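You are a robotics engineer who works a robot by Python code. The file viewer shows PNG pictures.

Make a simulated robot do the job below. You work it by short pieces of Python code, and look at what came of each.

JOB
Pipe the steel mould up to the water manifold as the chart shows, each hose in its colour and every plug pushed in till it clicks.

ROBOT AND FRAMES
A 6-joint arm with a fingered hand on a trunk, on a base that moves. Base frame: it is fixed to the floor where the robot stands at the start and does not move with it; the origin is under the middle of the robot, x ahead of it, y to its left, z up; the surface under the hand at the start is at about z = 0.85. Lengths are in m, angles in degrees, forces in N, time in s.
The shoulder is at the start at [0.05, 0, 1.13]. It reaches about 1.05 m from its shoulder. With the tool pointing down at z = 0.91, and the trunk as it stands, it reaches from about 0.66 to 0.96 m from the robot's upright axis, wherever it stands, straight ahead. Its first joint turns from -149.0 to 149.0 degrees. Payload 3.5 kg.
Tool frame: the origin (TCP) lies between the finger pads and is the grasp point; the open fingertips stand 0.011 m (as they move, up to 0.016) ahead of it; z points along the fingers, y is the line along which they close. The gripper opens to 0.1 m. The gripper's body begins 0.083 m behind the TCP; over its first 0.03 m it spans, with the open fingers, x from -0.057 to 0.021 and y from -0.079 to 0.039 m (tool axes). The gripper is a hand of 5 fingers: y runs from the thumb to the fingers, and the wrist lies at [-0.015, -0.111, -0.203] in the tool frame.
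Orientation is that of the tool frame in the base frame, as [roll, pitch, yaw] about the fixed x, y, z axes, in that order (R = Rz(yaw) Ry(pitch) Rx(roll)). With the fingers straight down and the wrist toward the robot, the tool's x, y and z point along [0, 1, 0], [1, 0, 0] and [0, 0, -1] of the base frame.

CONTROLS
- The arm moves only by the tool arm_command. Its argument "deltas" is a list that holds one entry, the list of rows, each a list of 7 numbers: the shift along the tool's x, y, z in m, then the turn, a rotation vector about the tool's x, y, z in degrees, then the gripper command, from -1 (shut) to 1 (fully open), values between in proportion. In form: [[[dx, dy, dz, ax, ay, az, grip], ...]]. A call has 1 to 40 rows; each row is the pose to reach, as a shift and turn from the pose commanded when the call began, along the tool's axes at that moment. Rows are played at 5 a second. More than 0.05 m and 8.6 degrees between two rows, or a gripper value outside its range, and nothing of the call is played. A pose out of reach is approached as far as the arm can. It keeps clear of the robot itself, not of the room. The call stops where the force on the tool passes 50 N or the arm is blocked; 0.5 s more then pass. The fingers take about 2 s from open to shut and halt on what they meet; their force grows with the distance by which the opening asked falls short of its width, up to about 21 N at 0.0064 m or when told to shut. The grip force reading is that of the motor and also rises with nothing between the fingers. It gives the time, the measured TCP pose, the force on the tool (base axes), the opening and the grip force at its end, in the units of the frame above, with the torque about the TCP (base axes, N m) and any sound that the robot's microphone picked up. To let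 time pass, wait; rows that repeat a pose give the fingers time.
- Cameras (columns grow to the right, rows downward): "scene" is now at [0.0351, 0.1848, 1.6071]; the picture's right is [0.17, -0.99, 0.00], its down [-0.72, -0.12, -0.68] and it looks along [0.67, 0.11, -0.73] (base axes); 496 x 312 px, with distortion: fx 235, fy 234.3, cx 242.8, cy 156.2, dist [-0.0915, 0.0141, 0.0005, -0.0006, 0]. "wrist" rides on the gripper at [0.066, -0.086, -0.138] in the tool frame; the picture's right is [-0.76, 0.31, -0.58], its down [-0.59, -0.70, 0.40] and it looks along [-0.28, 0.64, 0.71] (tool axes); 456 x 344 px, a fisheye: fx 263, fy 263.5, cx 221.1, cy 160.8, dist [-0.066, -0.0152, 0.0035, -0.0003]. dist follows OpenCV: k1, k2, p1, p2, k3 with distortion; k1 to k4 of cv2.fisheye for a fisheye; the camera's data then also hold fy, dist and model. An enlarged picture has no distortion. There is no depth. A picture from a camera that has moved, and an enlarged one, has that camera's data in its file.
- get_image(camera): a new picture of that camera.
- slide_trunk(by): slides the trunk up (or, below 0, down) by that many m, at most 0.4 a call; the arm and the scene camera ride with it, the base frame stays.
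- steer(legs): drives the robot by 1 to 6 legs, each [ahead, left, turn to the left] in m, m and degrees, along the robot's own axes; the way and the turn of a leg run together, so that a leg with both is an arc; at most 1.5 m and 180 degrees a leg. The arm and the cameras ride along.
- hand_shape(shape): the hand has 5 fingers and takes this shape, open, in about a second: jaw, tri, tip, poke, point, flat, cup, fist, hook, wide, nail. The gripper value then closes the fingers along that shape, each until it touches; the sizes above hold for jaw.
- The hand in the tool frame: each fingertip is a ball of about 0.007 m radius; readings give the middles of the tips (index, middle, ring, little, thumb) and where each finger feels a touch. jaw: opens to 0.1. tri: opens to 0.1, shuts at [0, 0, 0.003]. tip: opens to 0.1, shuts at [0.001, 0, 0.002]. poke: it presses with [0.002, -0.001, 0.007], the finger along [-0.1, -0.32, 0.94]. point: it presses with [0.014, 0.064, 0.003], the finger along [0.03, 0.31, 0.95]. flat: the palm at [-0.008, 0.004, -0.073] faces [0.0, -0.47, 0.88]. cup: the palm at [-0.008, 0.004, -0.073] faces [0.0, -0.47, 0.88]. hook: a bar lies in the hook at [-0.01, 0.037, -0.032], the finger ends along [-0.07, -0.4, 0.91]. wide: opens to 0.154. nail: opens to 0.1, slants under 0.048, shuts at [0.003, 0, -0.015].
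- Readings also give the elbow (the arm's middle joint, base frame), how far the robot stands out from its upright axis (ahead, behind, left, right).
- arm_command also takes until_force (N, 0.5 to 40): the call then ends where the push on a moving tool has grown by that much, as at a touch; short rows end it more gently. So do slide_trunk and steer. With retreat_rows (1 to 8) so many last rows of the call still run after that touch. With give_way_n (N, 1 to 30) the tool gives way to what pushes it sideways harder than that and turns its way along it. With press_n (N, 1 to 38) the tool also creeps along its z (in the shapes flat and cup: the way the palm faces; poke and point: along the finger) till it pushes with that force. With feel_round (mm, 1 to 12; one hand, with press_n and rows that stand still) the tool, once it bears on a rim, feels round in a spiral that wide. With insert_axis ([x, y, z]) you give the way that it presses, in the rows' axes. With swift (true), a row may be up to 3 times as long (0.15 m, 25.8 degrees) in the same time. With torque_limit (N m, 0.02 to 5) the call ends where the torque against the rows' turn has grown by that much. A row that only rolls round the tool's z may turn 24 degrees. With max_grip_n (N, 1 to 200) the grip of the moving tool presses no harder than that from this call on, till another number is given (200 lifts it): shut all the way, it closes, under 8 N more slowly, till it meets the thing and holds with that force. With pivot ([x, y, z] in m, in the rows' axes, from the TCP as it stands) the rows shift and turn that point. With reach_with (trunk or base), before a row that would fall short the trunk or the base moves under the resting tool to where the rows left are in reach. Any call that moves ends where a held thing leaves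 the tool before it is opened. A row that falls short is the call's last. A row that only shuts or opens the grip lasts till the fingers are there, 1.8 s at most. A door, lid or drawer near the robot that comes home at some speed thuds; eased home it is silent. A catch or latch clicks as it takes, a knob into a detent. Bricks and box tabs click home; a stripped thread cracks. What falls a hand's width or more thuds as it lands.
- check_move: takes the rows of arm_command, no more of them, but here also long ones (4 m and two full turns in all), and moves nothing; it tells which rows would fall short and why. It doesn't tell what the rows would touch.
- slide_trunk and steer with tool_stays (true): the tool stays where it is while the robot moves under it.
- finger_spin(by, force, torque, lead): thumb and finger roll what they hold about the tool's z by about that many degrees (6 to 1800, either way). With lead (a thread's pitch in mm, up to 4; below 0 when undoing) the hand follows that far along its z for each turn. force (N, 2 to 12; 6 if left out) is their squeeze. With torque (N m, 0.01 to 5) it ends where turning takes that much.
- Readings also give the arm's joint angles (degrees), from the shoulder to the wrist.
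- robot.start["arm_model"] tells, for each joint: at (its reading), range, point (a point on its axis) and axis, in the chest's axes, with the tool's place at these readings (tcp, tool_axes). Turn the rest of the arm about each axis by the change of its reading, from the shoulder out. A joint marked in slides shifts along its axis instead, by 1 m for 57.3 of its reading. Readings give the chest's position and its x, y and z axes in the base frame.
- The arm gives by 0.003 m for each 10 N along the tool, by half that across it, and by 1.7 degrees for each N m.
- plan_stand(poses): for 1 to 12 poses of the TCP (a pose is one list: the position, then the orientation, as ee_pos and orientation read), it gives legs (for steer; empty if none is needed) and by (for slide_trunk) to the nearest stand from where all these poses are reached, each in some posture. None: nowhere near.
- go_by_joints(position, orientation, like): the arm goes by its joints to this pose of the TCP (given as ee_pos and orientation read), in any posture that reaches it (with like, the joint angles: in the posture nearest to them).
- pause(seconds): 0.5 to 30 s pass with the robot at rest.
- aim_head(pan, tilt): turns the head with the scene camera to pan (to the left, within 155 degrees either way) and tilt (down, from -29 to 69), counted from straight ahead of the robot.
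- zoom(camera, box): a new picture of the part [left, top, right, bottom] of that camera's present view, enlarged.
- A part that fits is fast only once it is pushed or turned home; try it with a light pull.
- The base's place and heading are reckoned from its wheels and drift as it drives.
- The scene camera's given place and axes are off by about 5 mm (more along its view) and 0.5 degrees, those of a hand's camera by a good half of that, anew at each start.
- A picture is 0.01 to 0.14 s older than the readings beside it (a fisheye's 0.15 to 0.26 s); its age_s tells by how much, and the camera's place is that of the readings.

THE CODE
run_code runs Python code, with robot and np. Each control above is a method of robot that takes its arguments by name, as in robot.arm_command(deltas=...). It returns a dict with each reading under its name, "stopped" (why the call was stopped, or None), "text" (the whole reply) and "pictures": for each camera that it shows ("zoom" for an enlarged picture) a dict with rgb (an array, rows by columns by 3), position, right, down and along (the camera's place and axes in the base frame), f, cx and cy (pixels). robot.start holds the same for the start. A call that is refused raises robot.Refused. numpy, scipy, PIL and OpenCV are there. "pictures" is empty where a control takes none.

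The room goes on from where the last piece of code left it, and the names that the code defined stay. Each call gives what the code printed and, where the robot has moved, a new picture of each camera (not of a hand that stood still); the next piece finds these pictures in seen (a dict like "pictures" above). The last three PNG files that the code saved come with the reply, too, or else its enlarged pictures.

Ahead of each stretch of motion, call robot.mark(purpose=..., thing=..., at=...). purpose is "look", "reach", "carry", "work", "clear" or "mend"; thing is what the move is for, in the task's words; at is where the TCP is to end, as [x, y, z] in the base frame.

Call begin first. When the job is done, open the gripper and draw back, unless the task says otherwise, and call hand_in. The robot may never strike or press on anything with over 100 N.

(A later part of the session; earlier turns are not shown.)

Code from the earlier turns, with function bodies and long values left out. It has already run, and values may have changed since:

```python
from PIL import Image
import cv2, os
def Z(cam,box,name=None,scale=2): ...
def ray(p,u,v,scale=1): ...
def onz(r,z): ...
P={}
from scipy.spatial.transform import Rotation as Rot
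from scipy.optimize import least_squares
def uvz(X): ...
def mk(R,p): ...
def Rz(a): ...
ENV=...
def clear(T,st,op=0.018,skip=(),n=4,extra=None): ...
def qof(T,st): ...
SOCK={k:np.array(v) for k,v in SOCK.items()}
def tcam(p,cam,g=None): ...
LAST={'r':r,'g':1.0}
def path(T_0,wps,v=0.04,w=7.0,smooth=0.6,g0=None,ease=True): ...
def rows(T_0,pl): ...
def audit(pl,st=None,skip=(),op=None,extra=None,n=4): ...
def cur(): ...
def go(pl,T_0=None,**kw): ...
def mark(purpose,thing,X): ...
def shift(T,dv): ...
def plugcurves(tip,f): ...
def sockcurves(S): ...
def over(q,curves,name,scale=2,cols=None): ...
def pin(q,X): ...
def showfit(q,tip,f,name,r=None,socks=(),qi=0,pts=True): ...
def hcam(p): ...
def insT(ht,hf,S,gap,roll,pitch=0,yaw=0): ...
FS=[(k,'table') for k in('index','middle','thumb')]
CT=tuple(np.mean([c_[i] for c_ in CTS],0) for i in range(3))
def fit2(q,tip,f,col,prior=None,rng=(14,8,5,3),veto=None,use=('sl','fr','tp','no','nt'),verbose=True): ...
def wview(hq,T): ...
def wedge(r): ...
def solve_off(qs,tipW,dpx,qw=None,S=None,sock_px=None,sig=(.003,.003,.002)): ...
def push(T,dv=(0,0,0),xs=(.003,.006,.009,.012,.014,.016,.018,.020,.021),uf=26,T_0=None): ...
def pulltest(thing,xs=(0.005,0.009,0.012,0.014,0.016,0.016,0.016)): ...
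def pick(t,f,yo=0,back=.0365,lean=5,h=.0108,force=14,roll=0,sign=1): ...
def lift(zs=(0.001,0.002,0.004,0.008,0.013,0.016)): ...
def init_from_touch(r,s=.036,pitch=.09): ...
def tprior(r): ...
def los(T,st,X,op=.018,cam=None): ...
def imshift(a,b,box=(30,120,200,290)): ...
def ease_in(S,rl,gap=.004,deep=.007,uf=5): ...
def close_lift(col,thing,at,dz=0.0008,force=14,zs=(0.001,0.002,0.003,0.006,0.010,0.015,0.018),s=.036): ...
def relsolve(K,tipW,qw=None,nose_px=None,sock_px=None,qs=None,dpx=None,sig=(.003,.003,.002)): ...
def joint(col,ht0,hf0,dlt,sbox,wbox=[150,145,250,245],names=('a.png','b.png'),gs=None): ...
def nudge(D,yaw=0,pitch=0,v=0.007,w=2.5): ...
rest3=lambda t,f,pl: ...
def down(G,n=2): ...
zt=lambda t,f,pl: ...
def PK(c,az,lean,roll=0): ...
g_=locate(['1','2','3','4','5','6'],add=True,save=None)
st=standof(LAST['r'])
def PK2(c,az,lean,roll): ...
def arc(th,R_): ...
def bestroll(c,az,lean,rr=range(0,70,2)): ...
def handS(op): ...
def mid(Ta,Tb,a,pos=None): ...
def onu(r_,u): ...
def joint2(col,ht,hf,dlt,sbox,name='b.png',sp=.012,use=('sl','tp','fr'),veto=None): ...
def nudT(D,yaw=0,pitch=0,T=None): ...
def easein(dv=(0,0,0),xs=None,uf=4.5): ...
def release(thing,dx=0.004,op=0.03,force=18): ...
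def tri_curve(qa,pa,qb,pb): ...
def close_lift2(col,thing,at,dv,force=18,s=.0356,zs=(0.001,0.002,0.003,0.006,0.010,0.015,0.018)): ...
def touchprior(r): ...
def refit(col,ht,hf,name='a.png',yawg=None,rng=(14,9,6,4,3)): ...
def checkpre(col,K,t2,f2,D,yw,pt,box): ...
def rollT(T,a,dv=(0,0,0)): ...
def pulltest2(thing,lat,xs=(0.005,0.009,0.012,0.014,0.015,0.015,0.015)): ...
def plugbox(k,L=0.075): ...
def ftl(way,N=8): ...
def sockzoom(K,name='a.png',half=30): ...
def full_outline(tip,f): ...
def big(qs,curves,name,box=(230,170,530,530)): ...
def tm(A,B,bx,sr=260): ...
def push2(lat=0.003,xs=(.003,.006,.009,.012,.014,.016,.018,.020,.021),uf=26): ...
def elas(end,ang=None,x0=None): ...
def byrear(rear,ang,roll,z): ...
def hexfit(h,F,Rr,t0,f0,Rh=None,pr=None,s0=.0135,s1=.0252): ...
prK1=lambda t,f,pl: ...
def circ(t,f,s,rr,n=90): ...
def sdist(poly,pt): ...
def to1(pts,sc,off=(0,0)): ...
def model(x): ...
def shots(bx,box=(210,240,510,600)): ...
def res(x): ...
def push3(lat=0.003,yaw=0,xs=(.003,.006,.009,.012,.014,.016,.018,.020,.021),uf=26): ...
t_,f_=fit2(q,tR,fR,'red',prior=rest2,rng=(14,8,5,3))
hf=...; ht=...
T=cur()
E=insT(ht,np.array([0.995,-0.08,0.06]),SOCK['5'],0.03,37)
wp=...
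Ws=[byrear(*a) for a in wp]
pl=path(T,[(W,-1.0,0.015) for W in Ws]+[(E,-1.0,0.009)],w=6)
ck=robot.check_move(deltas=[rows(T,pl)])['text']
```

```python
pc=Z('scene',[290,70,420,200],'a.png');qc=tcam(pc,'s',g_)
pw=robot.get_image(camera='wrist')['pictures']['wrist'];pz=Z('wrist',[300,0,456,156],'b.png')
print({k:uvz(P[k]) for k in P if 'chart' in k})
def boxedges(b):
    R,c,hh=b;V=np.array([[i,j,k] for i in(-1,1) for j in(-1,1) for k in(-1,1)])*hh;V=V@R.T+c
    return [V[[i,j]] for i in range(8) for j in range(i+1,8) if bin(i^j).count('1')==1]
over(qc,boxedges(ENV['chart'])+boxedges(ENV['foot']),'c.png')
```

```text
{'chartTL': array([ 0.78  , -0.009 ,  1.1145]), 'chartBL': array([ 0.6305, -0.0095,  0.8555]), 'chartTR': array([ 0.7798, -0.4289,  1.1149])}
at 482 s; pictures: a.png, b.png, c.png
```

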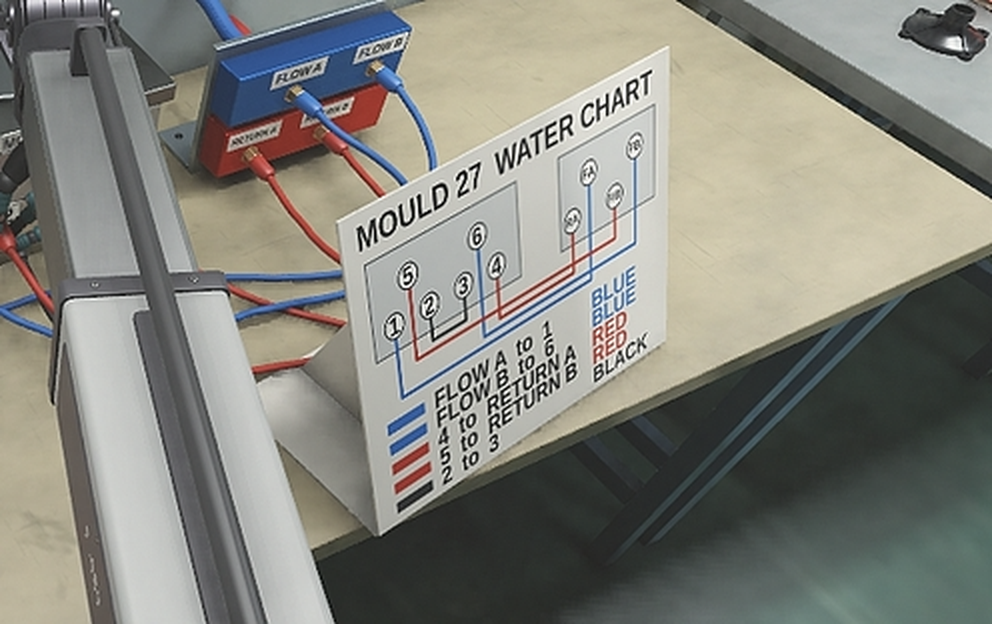

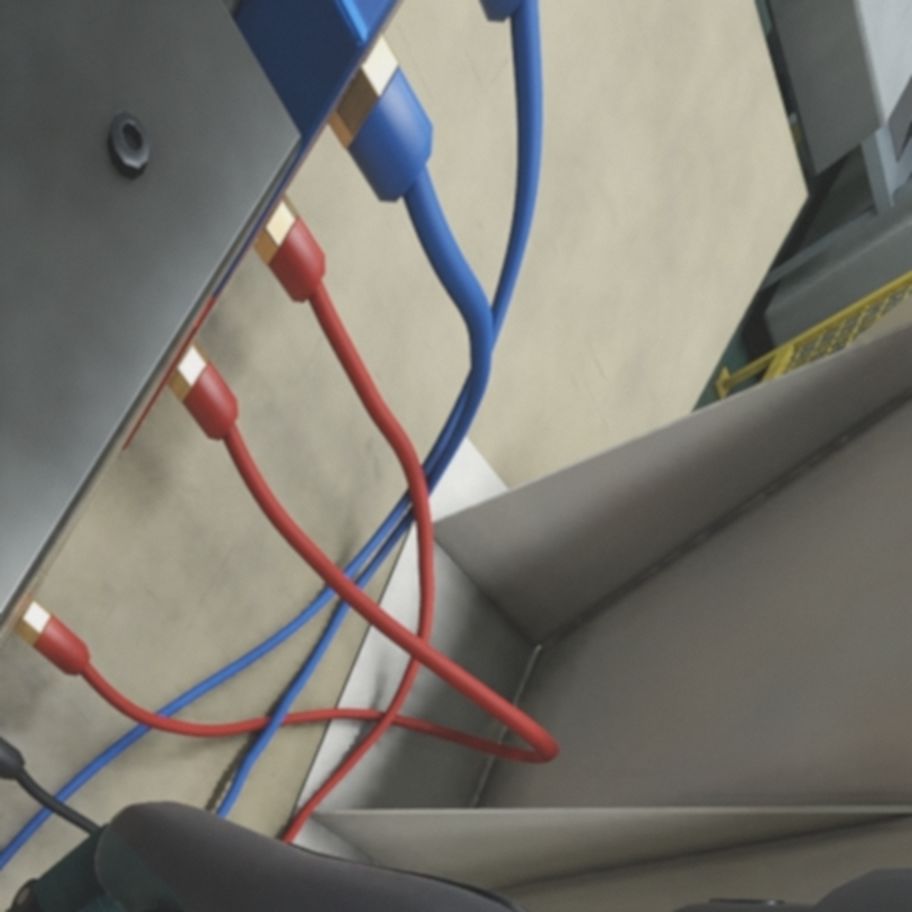

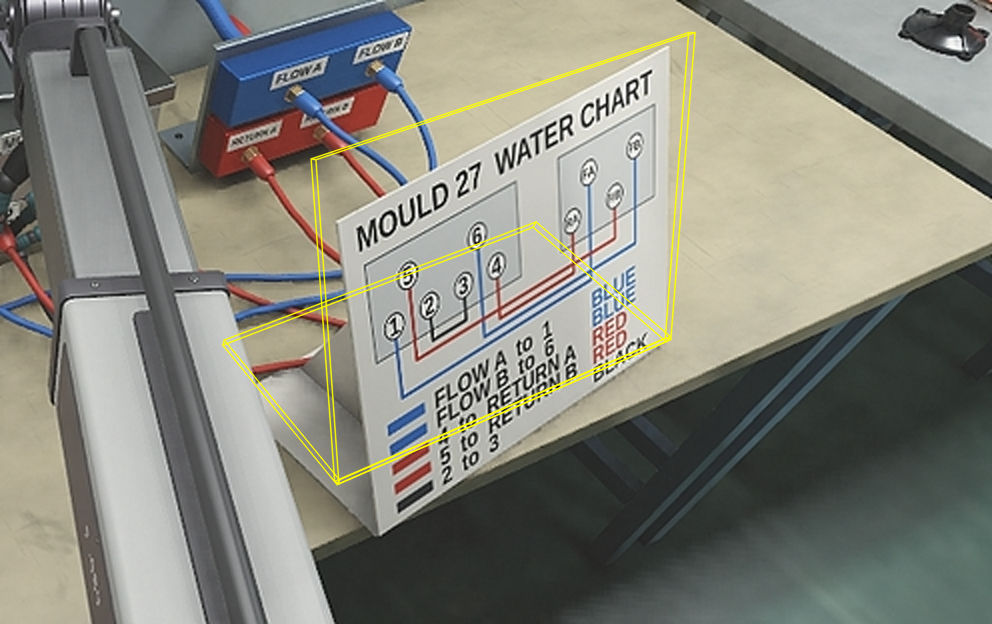

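```python
def chartpose(qc,TL,TR,BL,BR):
    X0=np.array([[0.78,-0.009,1.1145],[0.7798,-0.4289,1.1149],[0.6305,-0.0095,0.8535],[0.6305,-0.4289,0.8535]]);c0=np.array([0.715,-0.219,0])
    obs=[(i,o) for i,o in enumerate((TL,TR,BL,BR)) if o is not None]
    def f(x):
        X=(X0-c0)@Rz(x[2]).T+c0+[x[0],x[1],0];return np.concatenate([pin(qc,X[i])[0]*2+.5-np.array(o) for i,o in obs])
    s=least_squares(f,[0,0,0],x_scale=[.01,.01,1]);x=s.x;X=(X0-c0)@Rz(x[2]).T+c0+[x[0],x[1],0]
    print('centre shift',x[:2].round(4),'turn',x[2].round(1),'res',s.fun.round(1));print('corners',X.round(3).tolist(),'corner shifts',np.linalg.norm(X-X0,axis=1).round(3));return x
CH=chartpose(qc,(337,219),(668,46),(379,536),(666,342))
qw=wview(hcam(pz),cur())
for nm,c_ in (('R2 at prop',(300,822)),('prop0 toe',(310,812)),('prop1 toe',(435,523)),('foot corner',(467,438))): print(nm,onz(ray(qw,*c_,2),0.856).round(3))
```

```text
centre shift [-0.0345  0.0197] turn 8.4 res [ 0.2  2.1  1.7  0.1 -0.7 -1.3 -1.5 -1. ]
corners [[0.714, 0.018, 1.114], [0.775, -0.398, 1.115], [0.566, -0.004, 0.853], [0.627, -0.419, 0.853]] corner shifts [0.071 0.032 0.064 0.01 ]
R2 at prop [ 0.761 -0.049  0.856]
prop0 toe [ 0.757 -0.061  0.856]
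prop1 toe [ 0.791 -0.312  0.856]
foot corner [ 0.804 -0.382  0.856]
at 482 s; pictures: none, as the robot has not moved
```

```python
ENV0={k:ENV[k] for k in('chart','foot','prop0','prop1')}
def setchart(x):
    c0=np.array([0.715,-0.219,0])
    for k,(R,c,hh) in ENV0.items(): ENV[k]=(Rz(x[2])@R,Rz(x[2])@(c-c0)+c0+[x[0],x[1],0],hh)
setchart(CH)
ht,hf=refit('red',ht,hf,'c.png');T=cur();tw=T[:3,:3]@ht+T[:3,3];fw=T[:3,:3]@hf;print(tw,fw,T[:3,:3]@CT[0]+T[:3,3])
p=Z('wrist',[100,110,240,250]);q=wview(hcam(p),cur());over(q,plugcurves(tw,fw)+sockcurves(SOCK['5']),'a.png')
bx=[244,100,264,118];ps=Z('scene',bx);qs=tcam(ps,'s',g_);over(qs,plugcurves(tw+[0.0,0.002,-0.002],fw)+sockcurves(SOCK['5']),'b.png')
```

```text
edges 52 rms 0.83 prior [-2.7 -0.1] tip [ 0.036  -0.0047 -0.003 ] dir [ 0.9834 -0.1302 -0.1265] ctr [-0.0014  0.0002  0.0018]
[0.99   0.177  0.9719] [ 0.9807 -0.0735  0.181 ] [1.0177 0.1574 1.1291]
at 482 s; pictures: c.png, a.png, b.png
```

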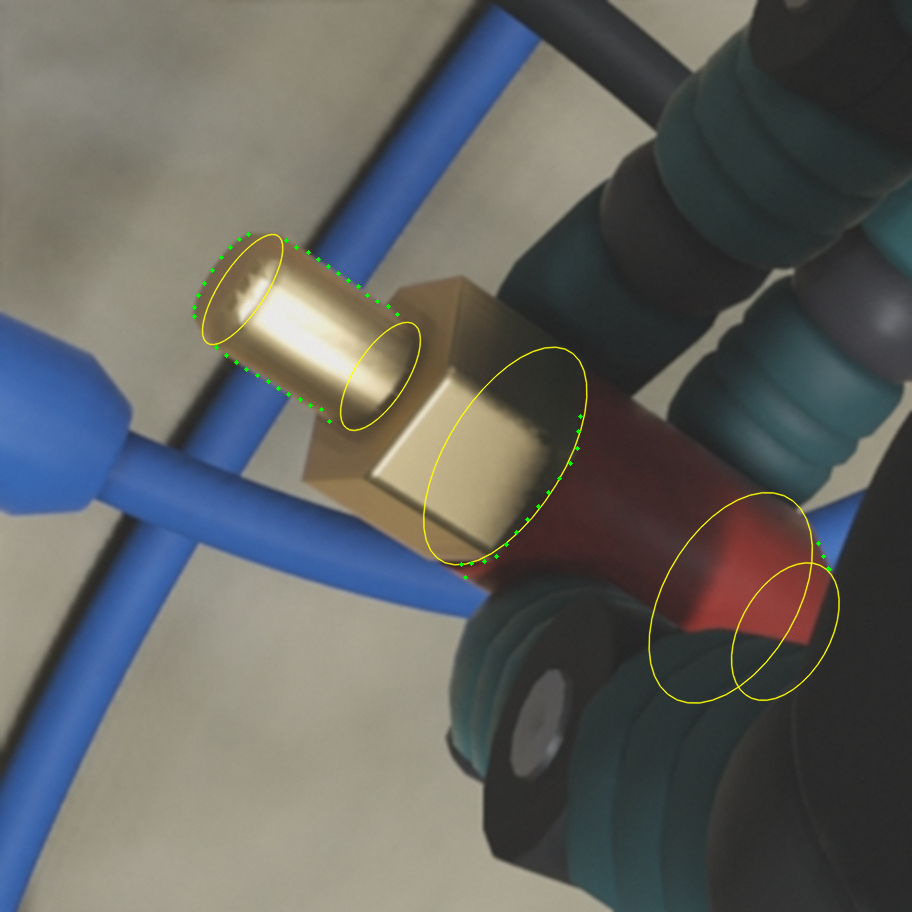

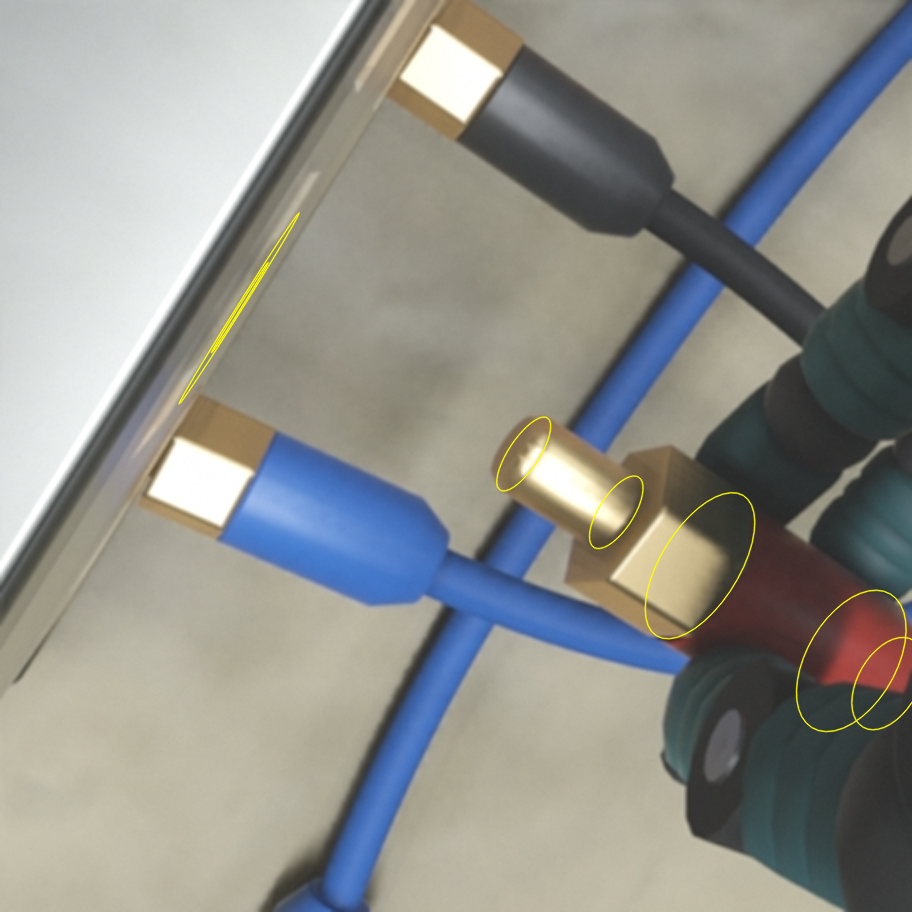

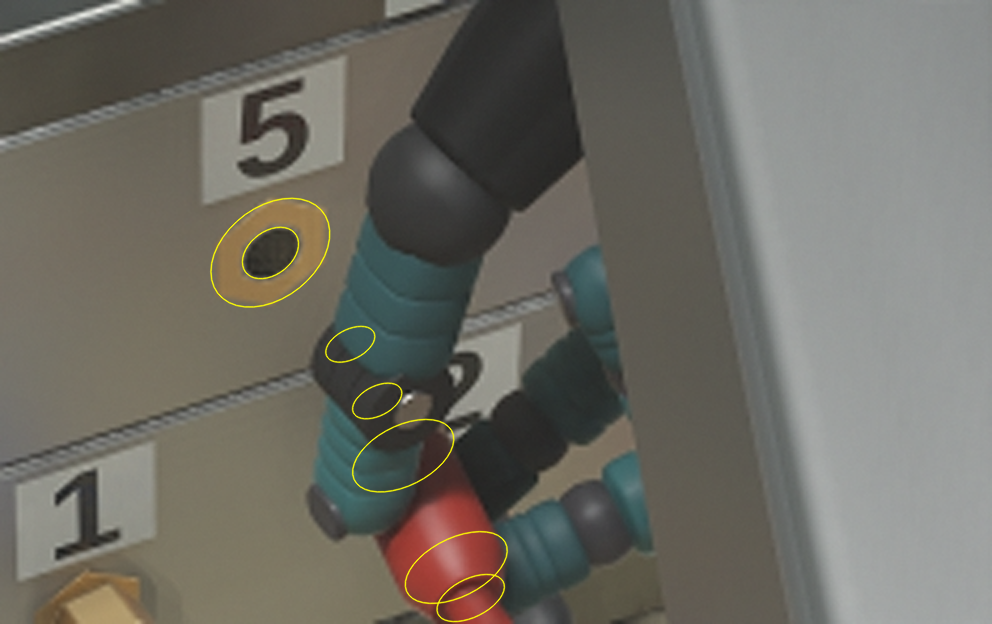

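```python
p=Z('wrist',[168,172,216,220]);h=hcam(p);im=cv2.resize(p['rgb'],None,fx=2,fy=2,interpolation=cv2.INTER_CUBIC).astype(float);Image.fromarray(np.clip(255*(im/255)**.7,0,255).astype(np.uint8)).save('a.png')
p5,q5=sockzoom('5','b.png',half=34)
for yw,pt in ((4,-4),(4,-6),(4,-8),(4,-10),(2,-7)):
    G=nudT(SOCK['5']-tw+[0.0135,0,0],yw,pt);print(yw,pt,G[:3,3],qof(G,st).round(0),clear(G,st,n=4))
```

```text
model px [[500.7223 460.0541]]
4 -4 [0.9967 0.1781 0.9622] [ 16.  88.   0.  16.  -2. -92.  72.] [(-0.0003, 'index', 'mould'), (0.0015, 'palm', 'mould'), (0.0046, 'thumb', 'mould'), (0.0197, 'middle', 'mould')]
4 -6 [0.9966 0.1781 0.9635] [ 16.  88.   0.  16.  -2. -94.  73.] [(-0.0018, 'index', 'mould'), (-0.0005, 'palm', 'mould'), (0.0028, 'thumb', 'mould'), (0.018, 'middle', 'mould')]
4 -8 [0.9966 0.1781 0.9647] [ 16.  88.   0.  17.  -3. -96.  73.] [(-0.0033, 'index', 'mould'), (-0.0025, 'palm', 'mould'), (0.0012, 'thumb', 'mould'), (0.0163, 'middle', 'mould')]
4 -10 [0.9966 0.1781 0.966 ] [ 15.  88.   0.  17.  -4. -98.  73.] [(-0.0049, 'index', 'mould'), (-0.0043, 'palm', 'mould'), (-0.0002, 'thumb', 'mould'), (0.0146, 'middle', 'mould')]
2 -7 [0.9966 0.1794 0.9641] [ 16.  88.   0.  17.  -3. -95.  75.] [(-0.0003, 'index', 'mould'), (0.0007, 'palm', 'mould'), (0.0022, 'thumb', 'mould'), (0.0195, 'middle', 'mould')]
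at 482 s; pictures: a.png, b.png
```

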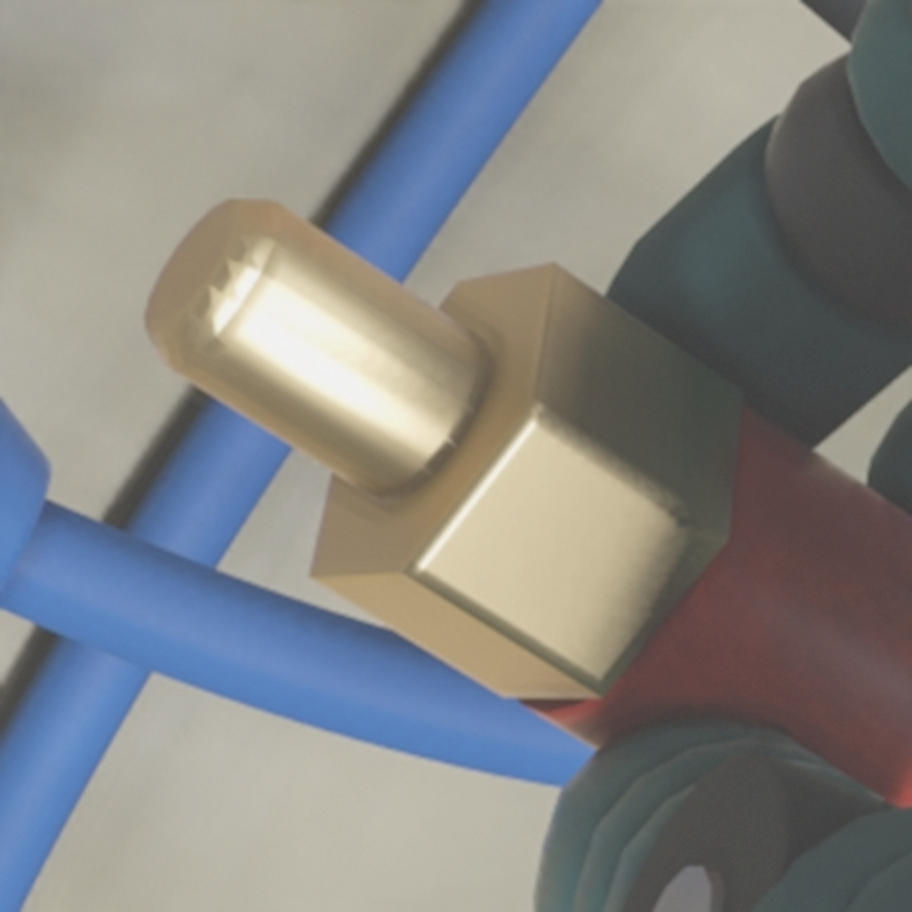

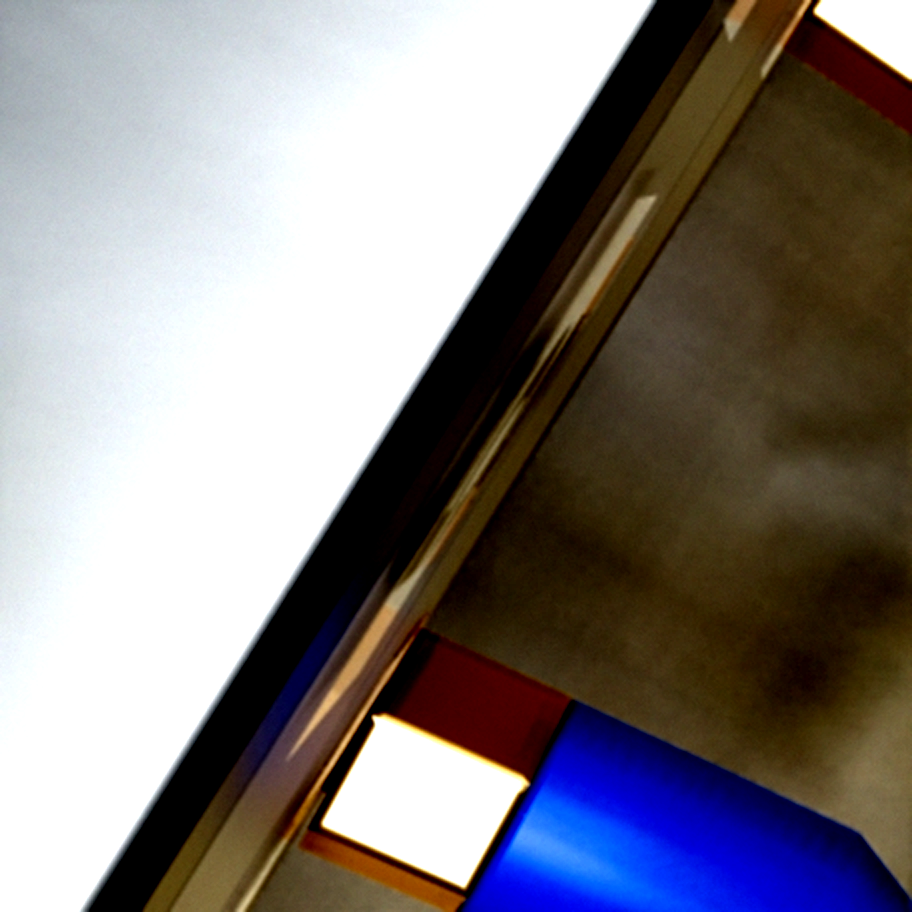

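```python
y,pr=touchprior(LAST['r'])
tH,fH,_=hexfit(h,[(556,263),(535,407),(408,573),(311,574)],[(745,392),(728,537),(603,698),(505,696)],ht,hf,pr=pr)
S=SOCK['5'];print(S-onz(ray(q5,532,401,2),S[2]),S[:2]-(onz(ray(q5,640,197,2),S[2]+.0347)+onz(ray(q5,290,760,2),S[2]+.0347))[:2]/2)
dlt=S-onz(ray(q5,532,401,2),S[2])
T=cur();print(T[:3,:3]@tH+T[:3,3]+dlt,T[:3,:3]@fH)
bx=[244,102,264,120]
t2,f2,qs=joint2('red',tH+[0.0003,0,0],fH,dlt,bx,sp=.008)
```

```text
cost 6.6 tip [ 0.0349 -0.0028 -0.0002] f [ 0.9917 -0.0919 -0.0901] R 0.00939 sd [0.006 0.007] res [ 1.4  0.3 -0.1  0.5 -1.1 -0.4  1.   1.4 -0.8 -0.6  0.3 -0.   0.1 -1.  -0.5 -0.6]
[-0.0002  0.0034  0.    ] [0.     0.0031]
[0.9887 0.1807 0.9685] [ 0.9882 -0.0831  0.129 ]
edges 34 rms 0.35 prior [ 2.2 -0.2 -0.1 -0. ] tip [0.9888 0.1798 0.9681] dir [ 0.9882 -0.0827  0.1292] ctr [0.9512 0.183  0.9632]
wrist [0.989  0.1806 0.9685] [ 0.9882 -0.0831  0.129 ] joint [0.9888 0.1798 0.9681] [ 0.9882 -0.0827  0.1292]
at 482 s; pictures: b.png
```

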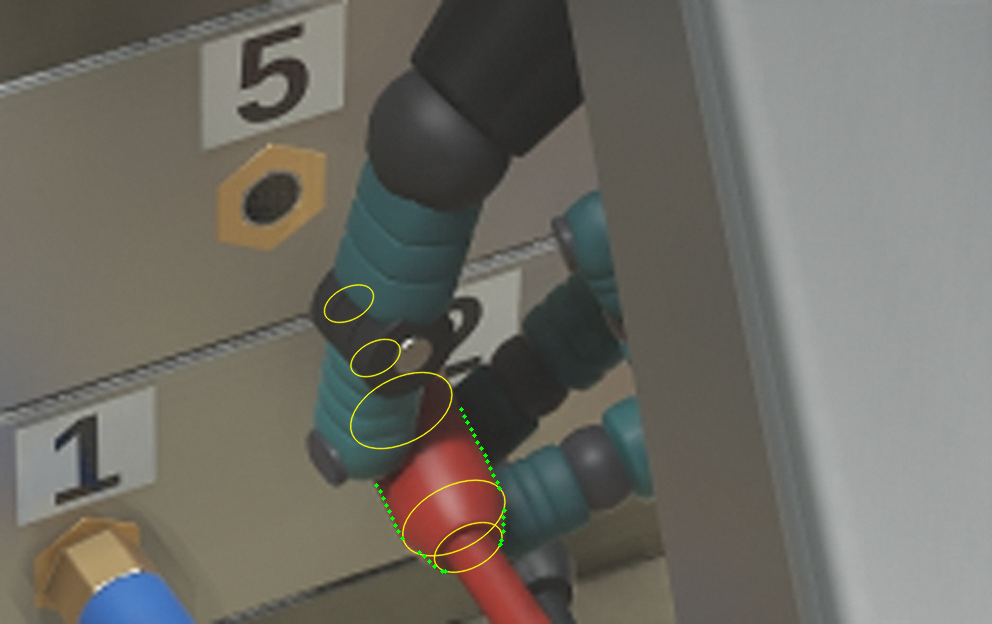

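```python
t2b,f2b,qs=joint2('red',tH+[0.0003,0,0],fH,dlt,bx,sp=.05)
ht,hf=tH+[0.0003,0,0],fH;t2=(t2+t2b)/2+[0,0.0004,0];f2=(f2+f2b)/2;D=S-t2-[0.007,0,0];yw,pt=1.5,-5.5
G=nudT(D,yw,pt);print(D,clear(shift(G,[0.0205,0.002,0]),st,n=4))
mark('carry','red hose plug for port 5',G[:3,3]);Tb=cur()
r=nudge(D,yw,pt);print('moved',cur()[:3,3]-Tb[:3,3],'wanted',G[:3,3]-Tb[:3,3])
t2e=t2+D;f2e=Rz(yw)@Rot.from_euler('y',-pt,degrees=True).as_matrix()@f2
bx=[244,100,264,118];qs,hw=shots(bx,box=(200,180,500,540))
pc=Z('scene',[290,70,420,200],'c.png')
```

```text
edges 33 rms 0.35 prior [ 2.2 -0.2 -0.1 -0.1] tip [0.9888 0.1798 0.9685] dir [ 0.987  -0.0834  0.1374] ctr [0.9513 0.183  0.9633]
wrist [0.989  0.1806 0.9685] [ 0.9882 -0.0831  0.129 ] joint [0.9888 0.1798 0.9685] [ 0.987  -0.0834  0.1374]
[ 0.0237 -0.0013 -0.0033] [(-0.0001, 'index', 'mould'), (0.0023, 'palm', 'mould'), (0.0027, 'thumb', 'mould'), (0.0198, 'middle', 'mould')]
tcp [0.9769 0.1772 0.9675] F [ 0.   0.7 -1.2] {'stopped': None, 'clock': 483.4, 'torque': [-0.04, -0.02, 0.01], 'opening': 0.0125, 'gripper_force': 20.4, 'touch': [[0.0077, 0.0086, 0.0026], [-0.0105, 0.0108, 0.0026], None, None, [-0.0003, -0.0098, 0.0033]], "joints allow a turn about the tool's z of": [30.0, -130.0]} q [16.4, 88.7, 0.0, 15.2, -1.9, -93.6, 74.4] chestz 1.2132
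  tips [[0.008, 0.0134, 0.0033], [-0.0102, 0.014, 0.0028], [-0.0019, -0.0128, 0.0025]]
  touch-tip mm [[-0.3, -4.8, -0.7], [-0.3, -3.2, -0.2], [1.6, 3.0, 0.8]]
moved [ 0.0229 -0.0016  0.0009] wanted [ 0.0236 -0.0022  0.0001]
at 483 s; pictures: scene, wrist, a.png, b.png, c.png
```

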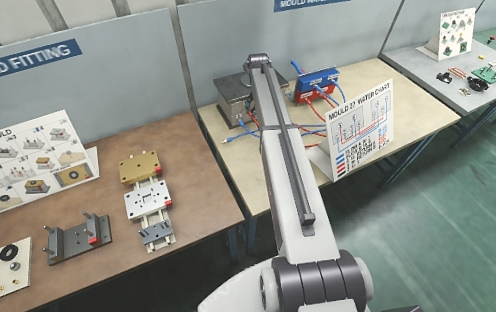

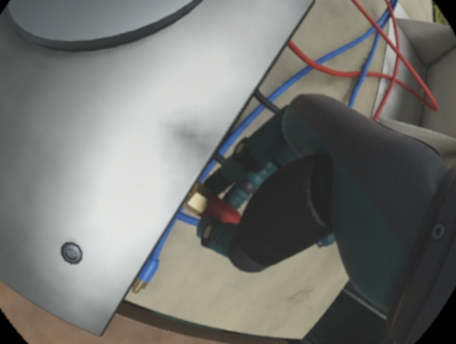

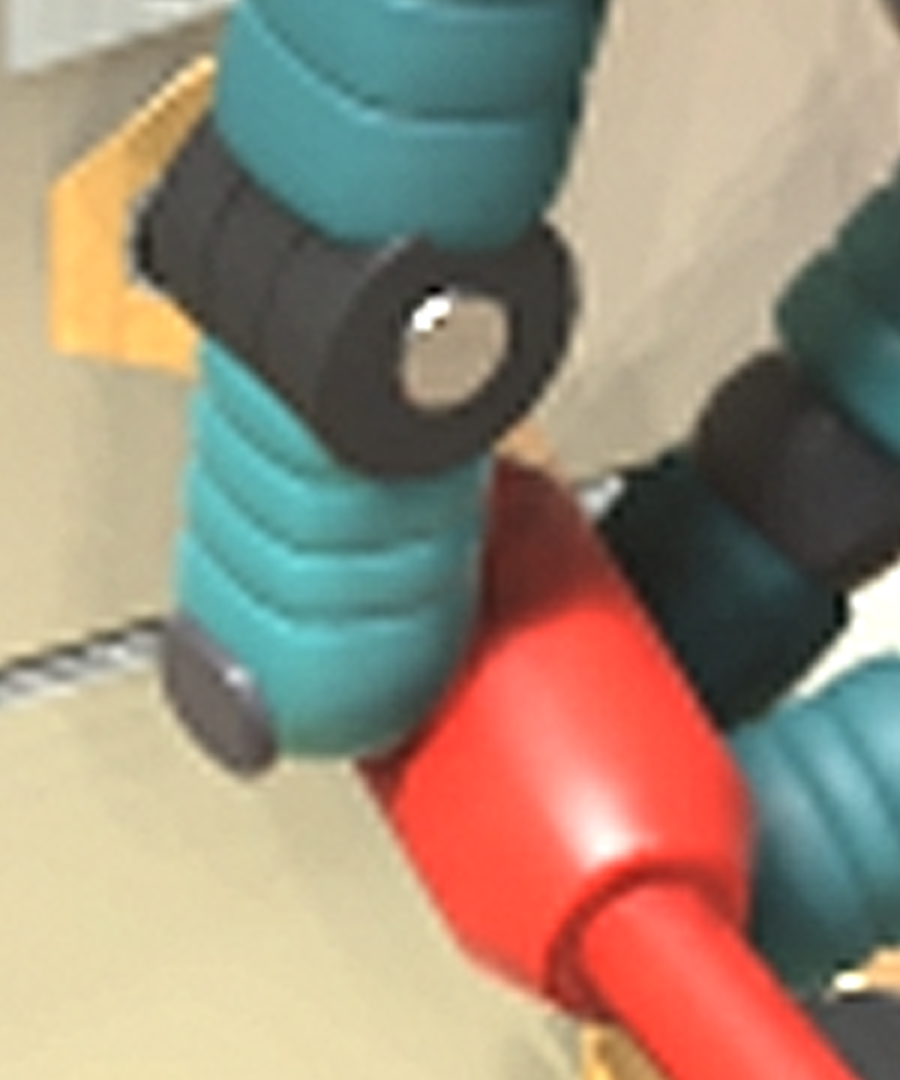

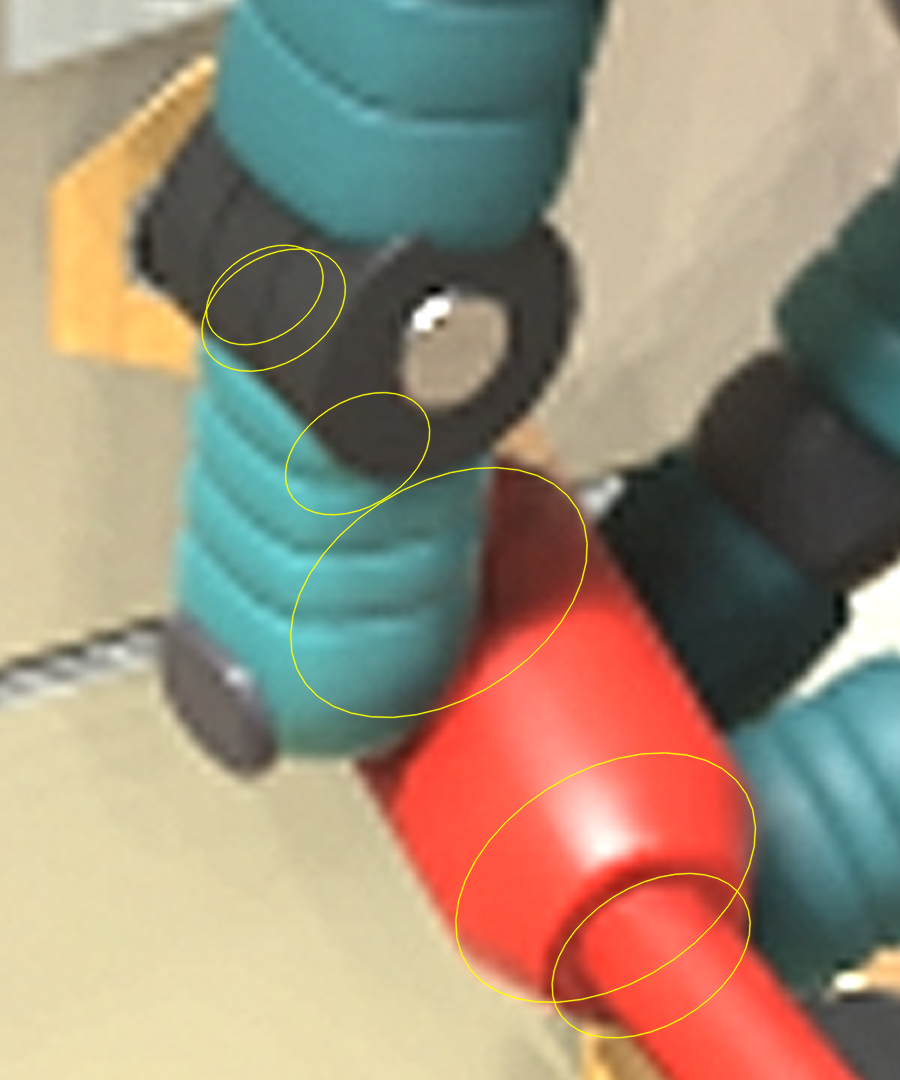

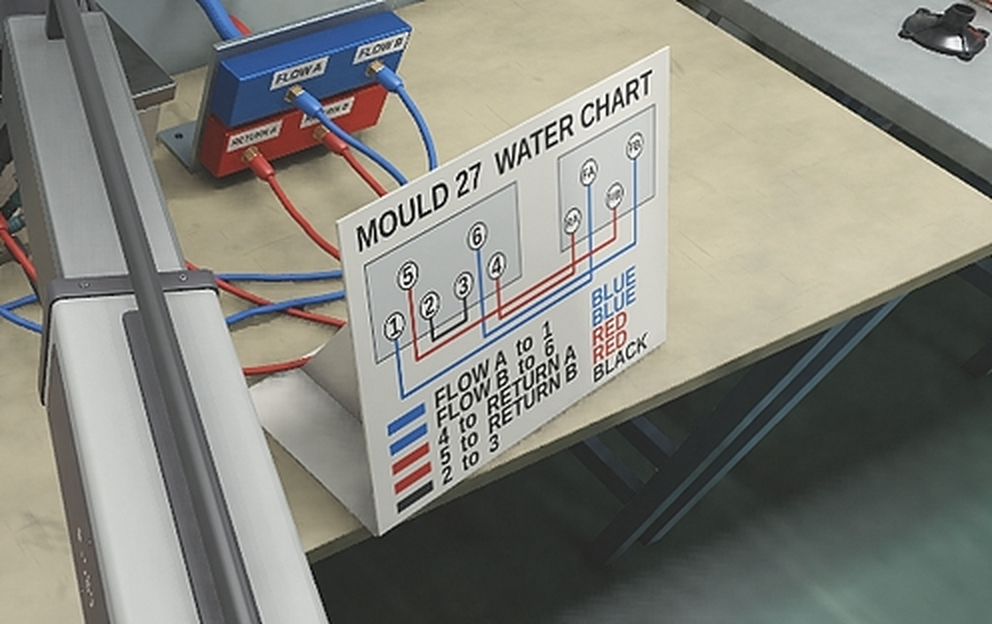

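```python
over(hw,plugcurves(ht,hf),'a.png')
ps=Z('scene',bx);qs=tcam(ps,'s',g_)
pr2=lambda t,f,pl:list((f-f2e)/.01)+[(t[0]-t2e[0]+.0003)/.0004]
t3,f3=fit2(qs,t2e,f2e,'red',prior=pr2,use=('sl','tp'),rng=(6,4,3));print('to socket',S-t3);showfit(qs,t3,f3,'b.png',socks=['5'])
```

```text
edges 37 rms 0.34 prior [ 0.   0.3 -0.1 -0. ] tip [1.0122 0.1794 0.9667] dir [ 0.9978 -0.0543  0.0375] ctr [0.9743 0.1814 0.9653]
to socket [ 0.0073 -0.0005 -0.0017]
at 483 s; pictures: a.png, b.png
```

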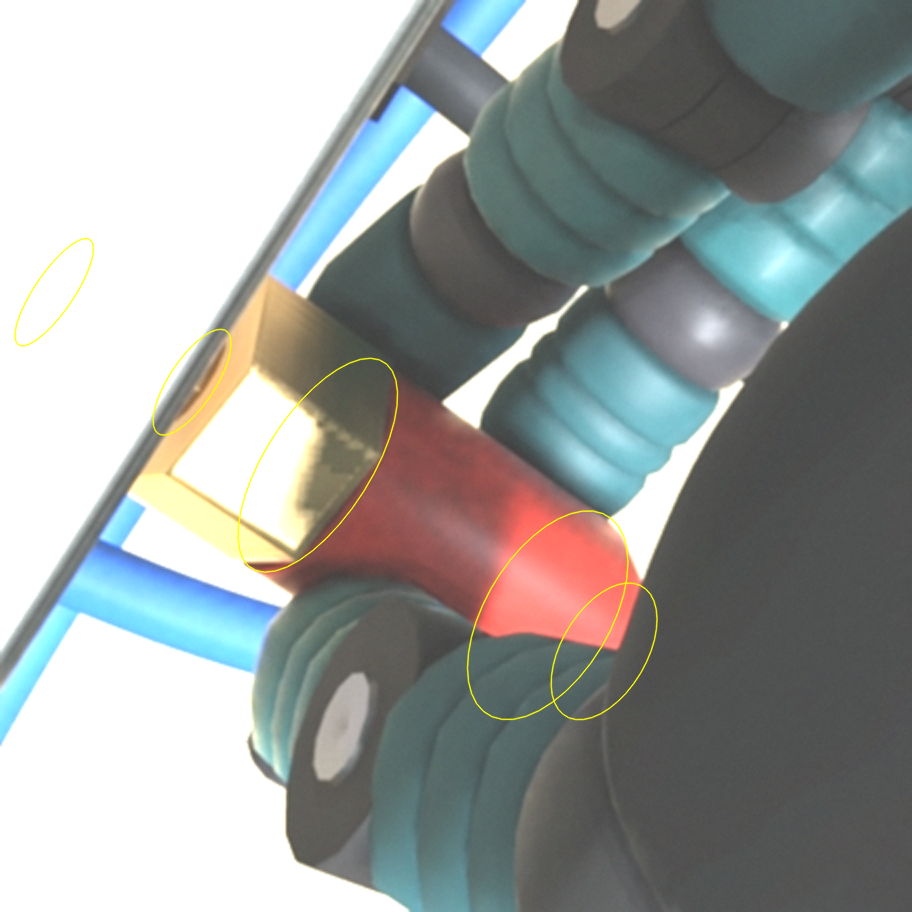

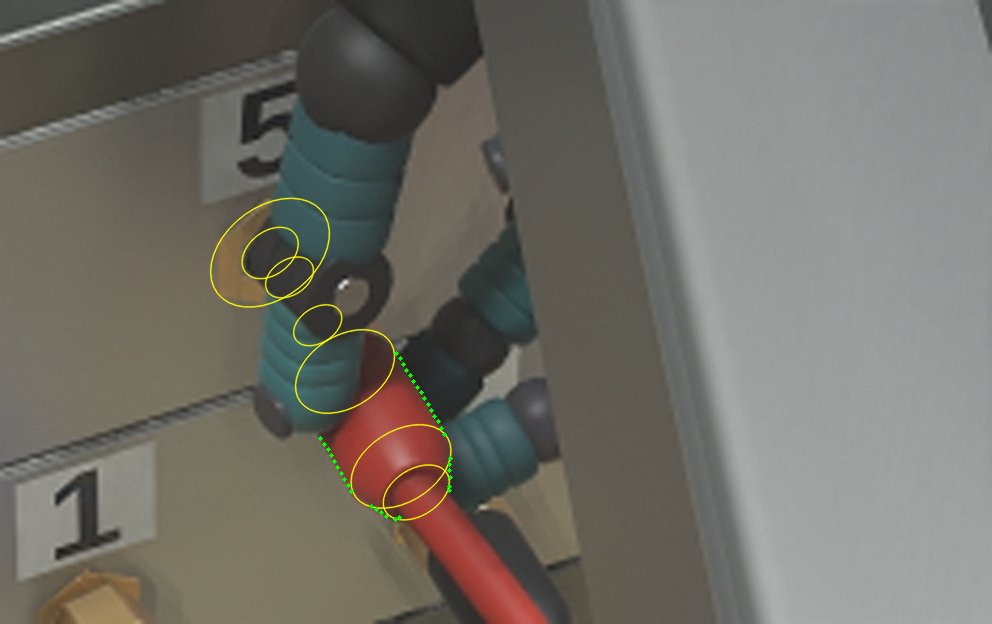

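```python
mark('work','push red plug into port 5',cur()[:3,3]+[0.02,0,0]);psb=Z('scene',bx)
r=easein(dv=(0,-0.0009,-0.0014),xs=np.arange(0.002,0.0171,0.0015))
ps=Z('scene',bx,'b.png');qs=tcam(ps,'s',g_)
A_=cv2.resize(psb['rgb'],None,fx=6,fy=6,interpolation=cv2.INTER_CUBIC);B_=cv2.resize(ps['rgb'],None,fx=6,fy=6,interpolation=cv2.INTER_CUBIC)
print('knuckle',tm(A_,B_,(760,740,1160,1010),sr=200),'sleeve',tm(A_,B_,(1020,1330,1340,1560),sr=200),[((pin(qs,t3-f3*.045+np.eye(3)[i]*.001)-pin(qs,t3-f3*.045))*6).round(1) for i in range(3)])
```

```text
tcp [0.9883 0.1772 0.966 ] F [-0.7  0.6  0.4] {'stopped': "stopped in row 10: the force on the tool changed by as much as was asked; the commanded pose now lies on the row's line, as far along as the tool got", 'clock': 485.8, 'torque': [-0.01, -0.03, 0.02], 'opening': 0.0121, 'gripper_force': 20.9, 'touch': [[0.0086, 0.0077, 0.0039], [-0.01, 0.0098, 0.0031], None, None, [-0.0006, -0.0093, 0.0029]], "joints allow a turn about the tool's z of": [30.0, -130.0], 'stopped in row 10': "the force on the tool changed by as much as was asked; the commanded pose now lies on the row's line, as far along as the tool got"} q [16.2, 88.6, 0.0, 15.8, -1.9, -93.4, 74.6] chestz 1.2132
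  tips [[0.008, 0.0134, 0.0033], [-0.0099, 0.0142, 0.0044], [-0.001, -0.0136, 0.0032]]
  touch-tip mm [[0.6, -5.7, 0.6], [-0.1, -4.4, -1.3], [0.4, 4.3, -0.3]]
moved [ 0.0113  0.     -0.0015]
knuckle ((-76, -102), 0.98) sleeve ((-72, -95), 0.99) [array([[ -8.1, -11.4]]), array([[-16.6,   5.4]]), array([[  0.4, -13.9]])]
at 486 s; pictures: scene, wrist, b.png
```

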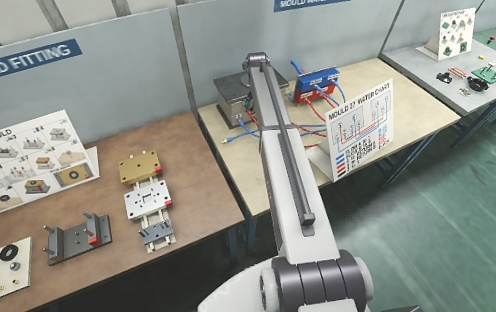

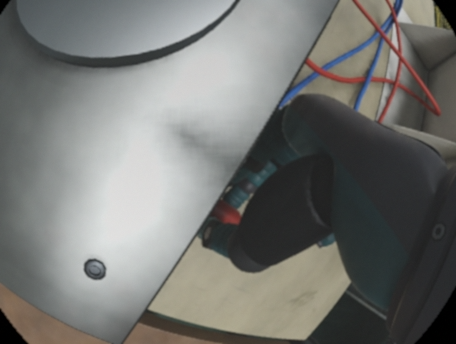

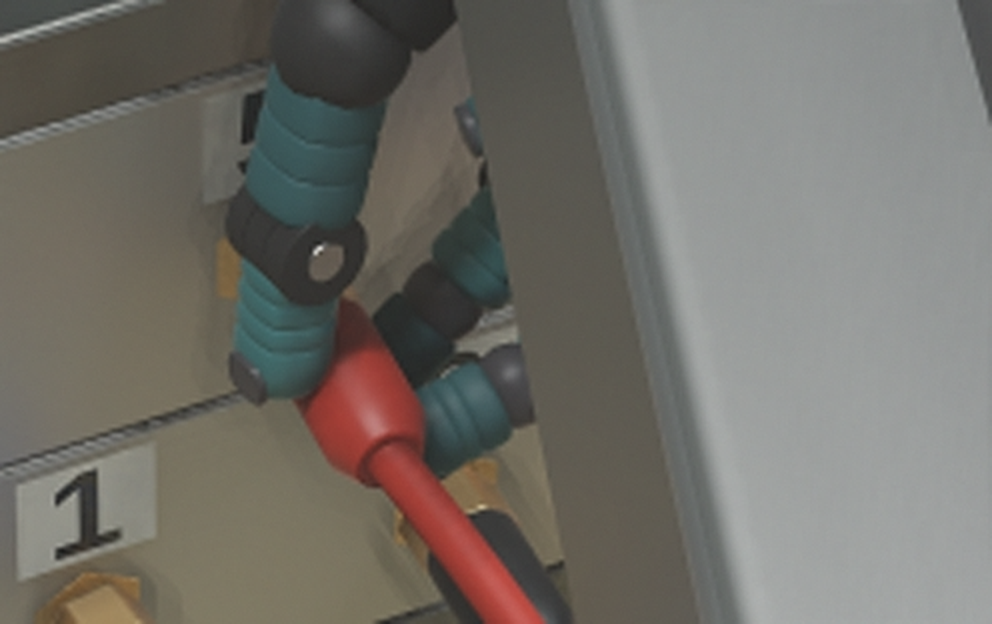

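```python
def push4(dv,yaw=0,xs=(.003,.006,.009,.012,.014,.016,.018,.020,.021),uf=26):
    T=cur();pl=[(mk(Rz(yaw*min(1,x/.018))@T[:3,:3],T[:3,3]+np.array([x,0,0])+np.array(dv)*min(1,x/.018)),-1.0) for x in xs]
    r=go(pl,T_0=T,until_force=uf,max_grip_n=200);wedge(r);print('HEARD',r.get('heard'));return r
r=push4((0,0.0007,0.002),yaw=-1)
Z('scene',bx,'a.png')
if r.get('heard') and 'snap' in r['heard']:
    r=pulltest2('red plug in port 5',0.002)
    Z('scene',bx,'b.png')
```

```text
tcp [1.002  0.1767 0.968 ] F [-7.6 -1.5 -0.6] {'stopped': "stopped in row 9: the force on the tool changed by as much as was asked; the commanded pose now lies on the row's line, as far along as the tool got", 'clock': 488.5, 'torque': [0.0, -0.05, -0.17], 'opening': 0.0127, 'gripper_force': 21.0, 'touch': [[0.0083, 0.009, 0.0031], [-0.0076, 0.0122, 0.0031], None, None, [-0.0044, -0.0067, 0.0024]], "joints allow a turn about the tool's z of": [20.0, -140.0], 'heard': 'snap', 'stopped in row 9': "the force on the tool changed by as much as was asked; the commanded pose now lies on the row's line, as far along as the tool got"} q [15.9, 88.7, 0.0, 16.5, -1.8, -93.6, 77.0] chestz 1.2132
  tips [[0.0094, 0.0139, 0.0037], [-0.0076, 0.0165, 0.0049], [-0.005, -0.0118, 0.0024]]
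  touch-tip mm [[-1.1, -4.9, -0.6], [0.0, -4.3, -1.8], [0.6, 5.1, 0.0]]
HEARD snap
tcp [0.988  0.1765 0.966 ] F [-1.5  0.3 -1.7] {'stopped': None, 'clock': 490.3, 'mean force': [4.23, 0.52, -0.06], 'torque': [-0.02, -0.01, 0.01], 'opening': 0.0126, 'gripper_force': 21.5, 'touch': [[0.0086, 0.0086, 0.0026], [-0.0102, 0.0138, 0.0036], None, None, [-0.0037, -0.0066, 0.0025]], "joints allow a turn about the tool's z of": [30.0, -130.0], 'heard': 'pop'} q [16.3, 88.6, 0.0, 15.9, -1.8, -94.0, 75.6] chestz 1.2132
  tips [[0.0083, 0.0133, 0.0027], [-0.0094, 0.0175, 0.004], [-0.0052, -0.0112, 0.0019]]
PULL [ 4.3  0.3 -0.1]
at 490 s; pictures: scene, wrist, a.png, b.png
```

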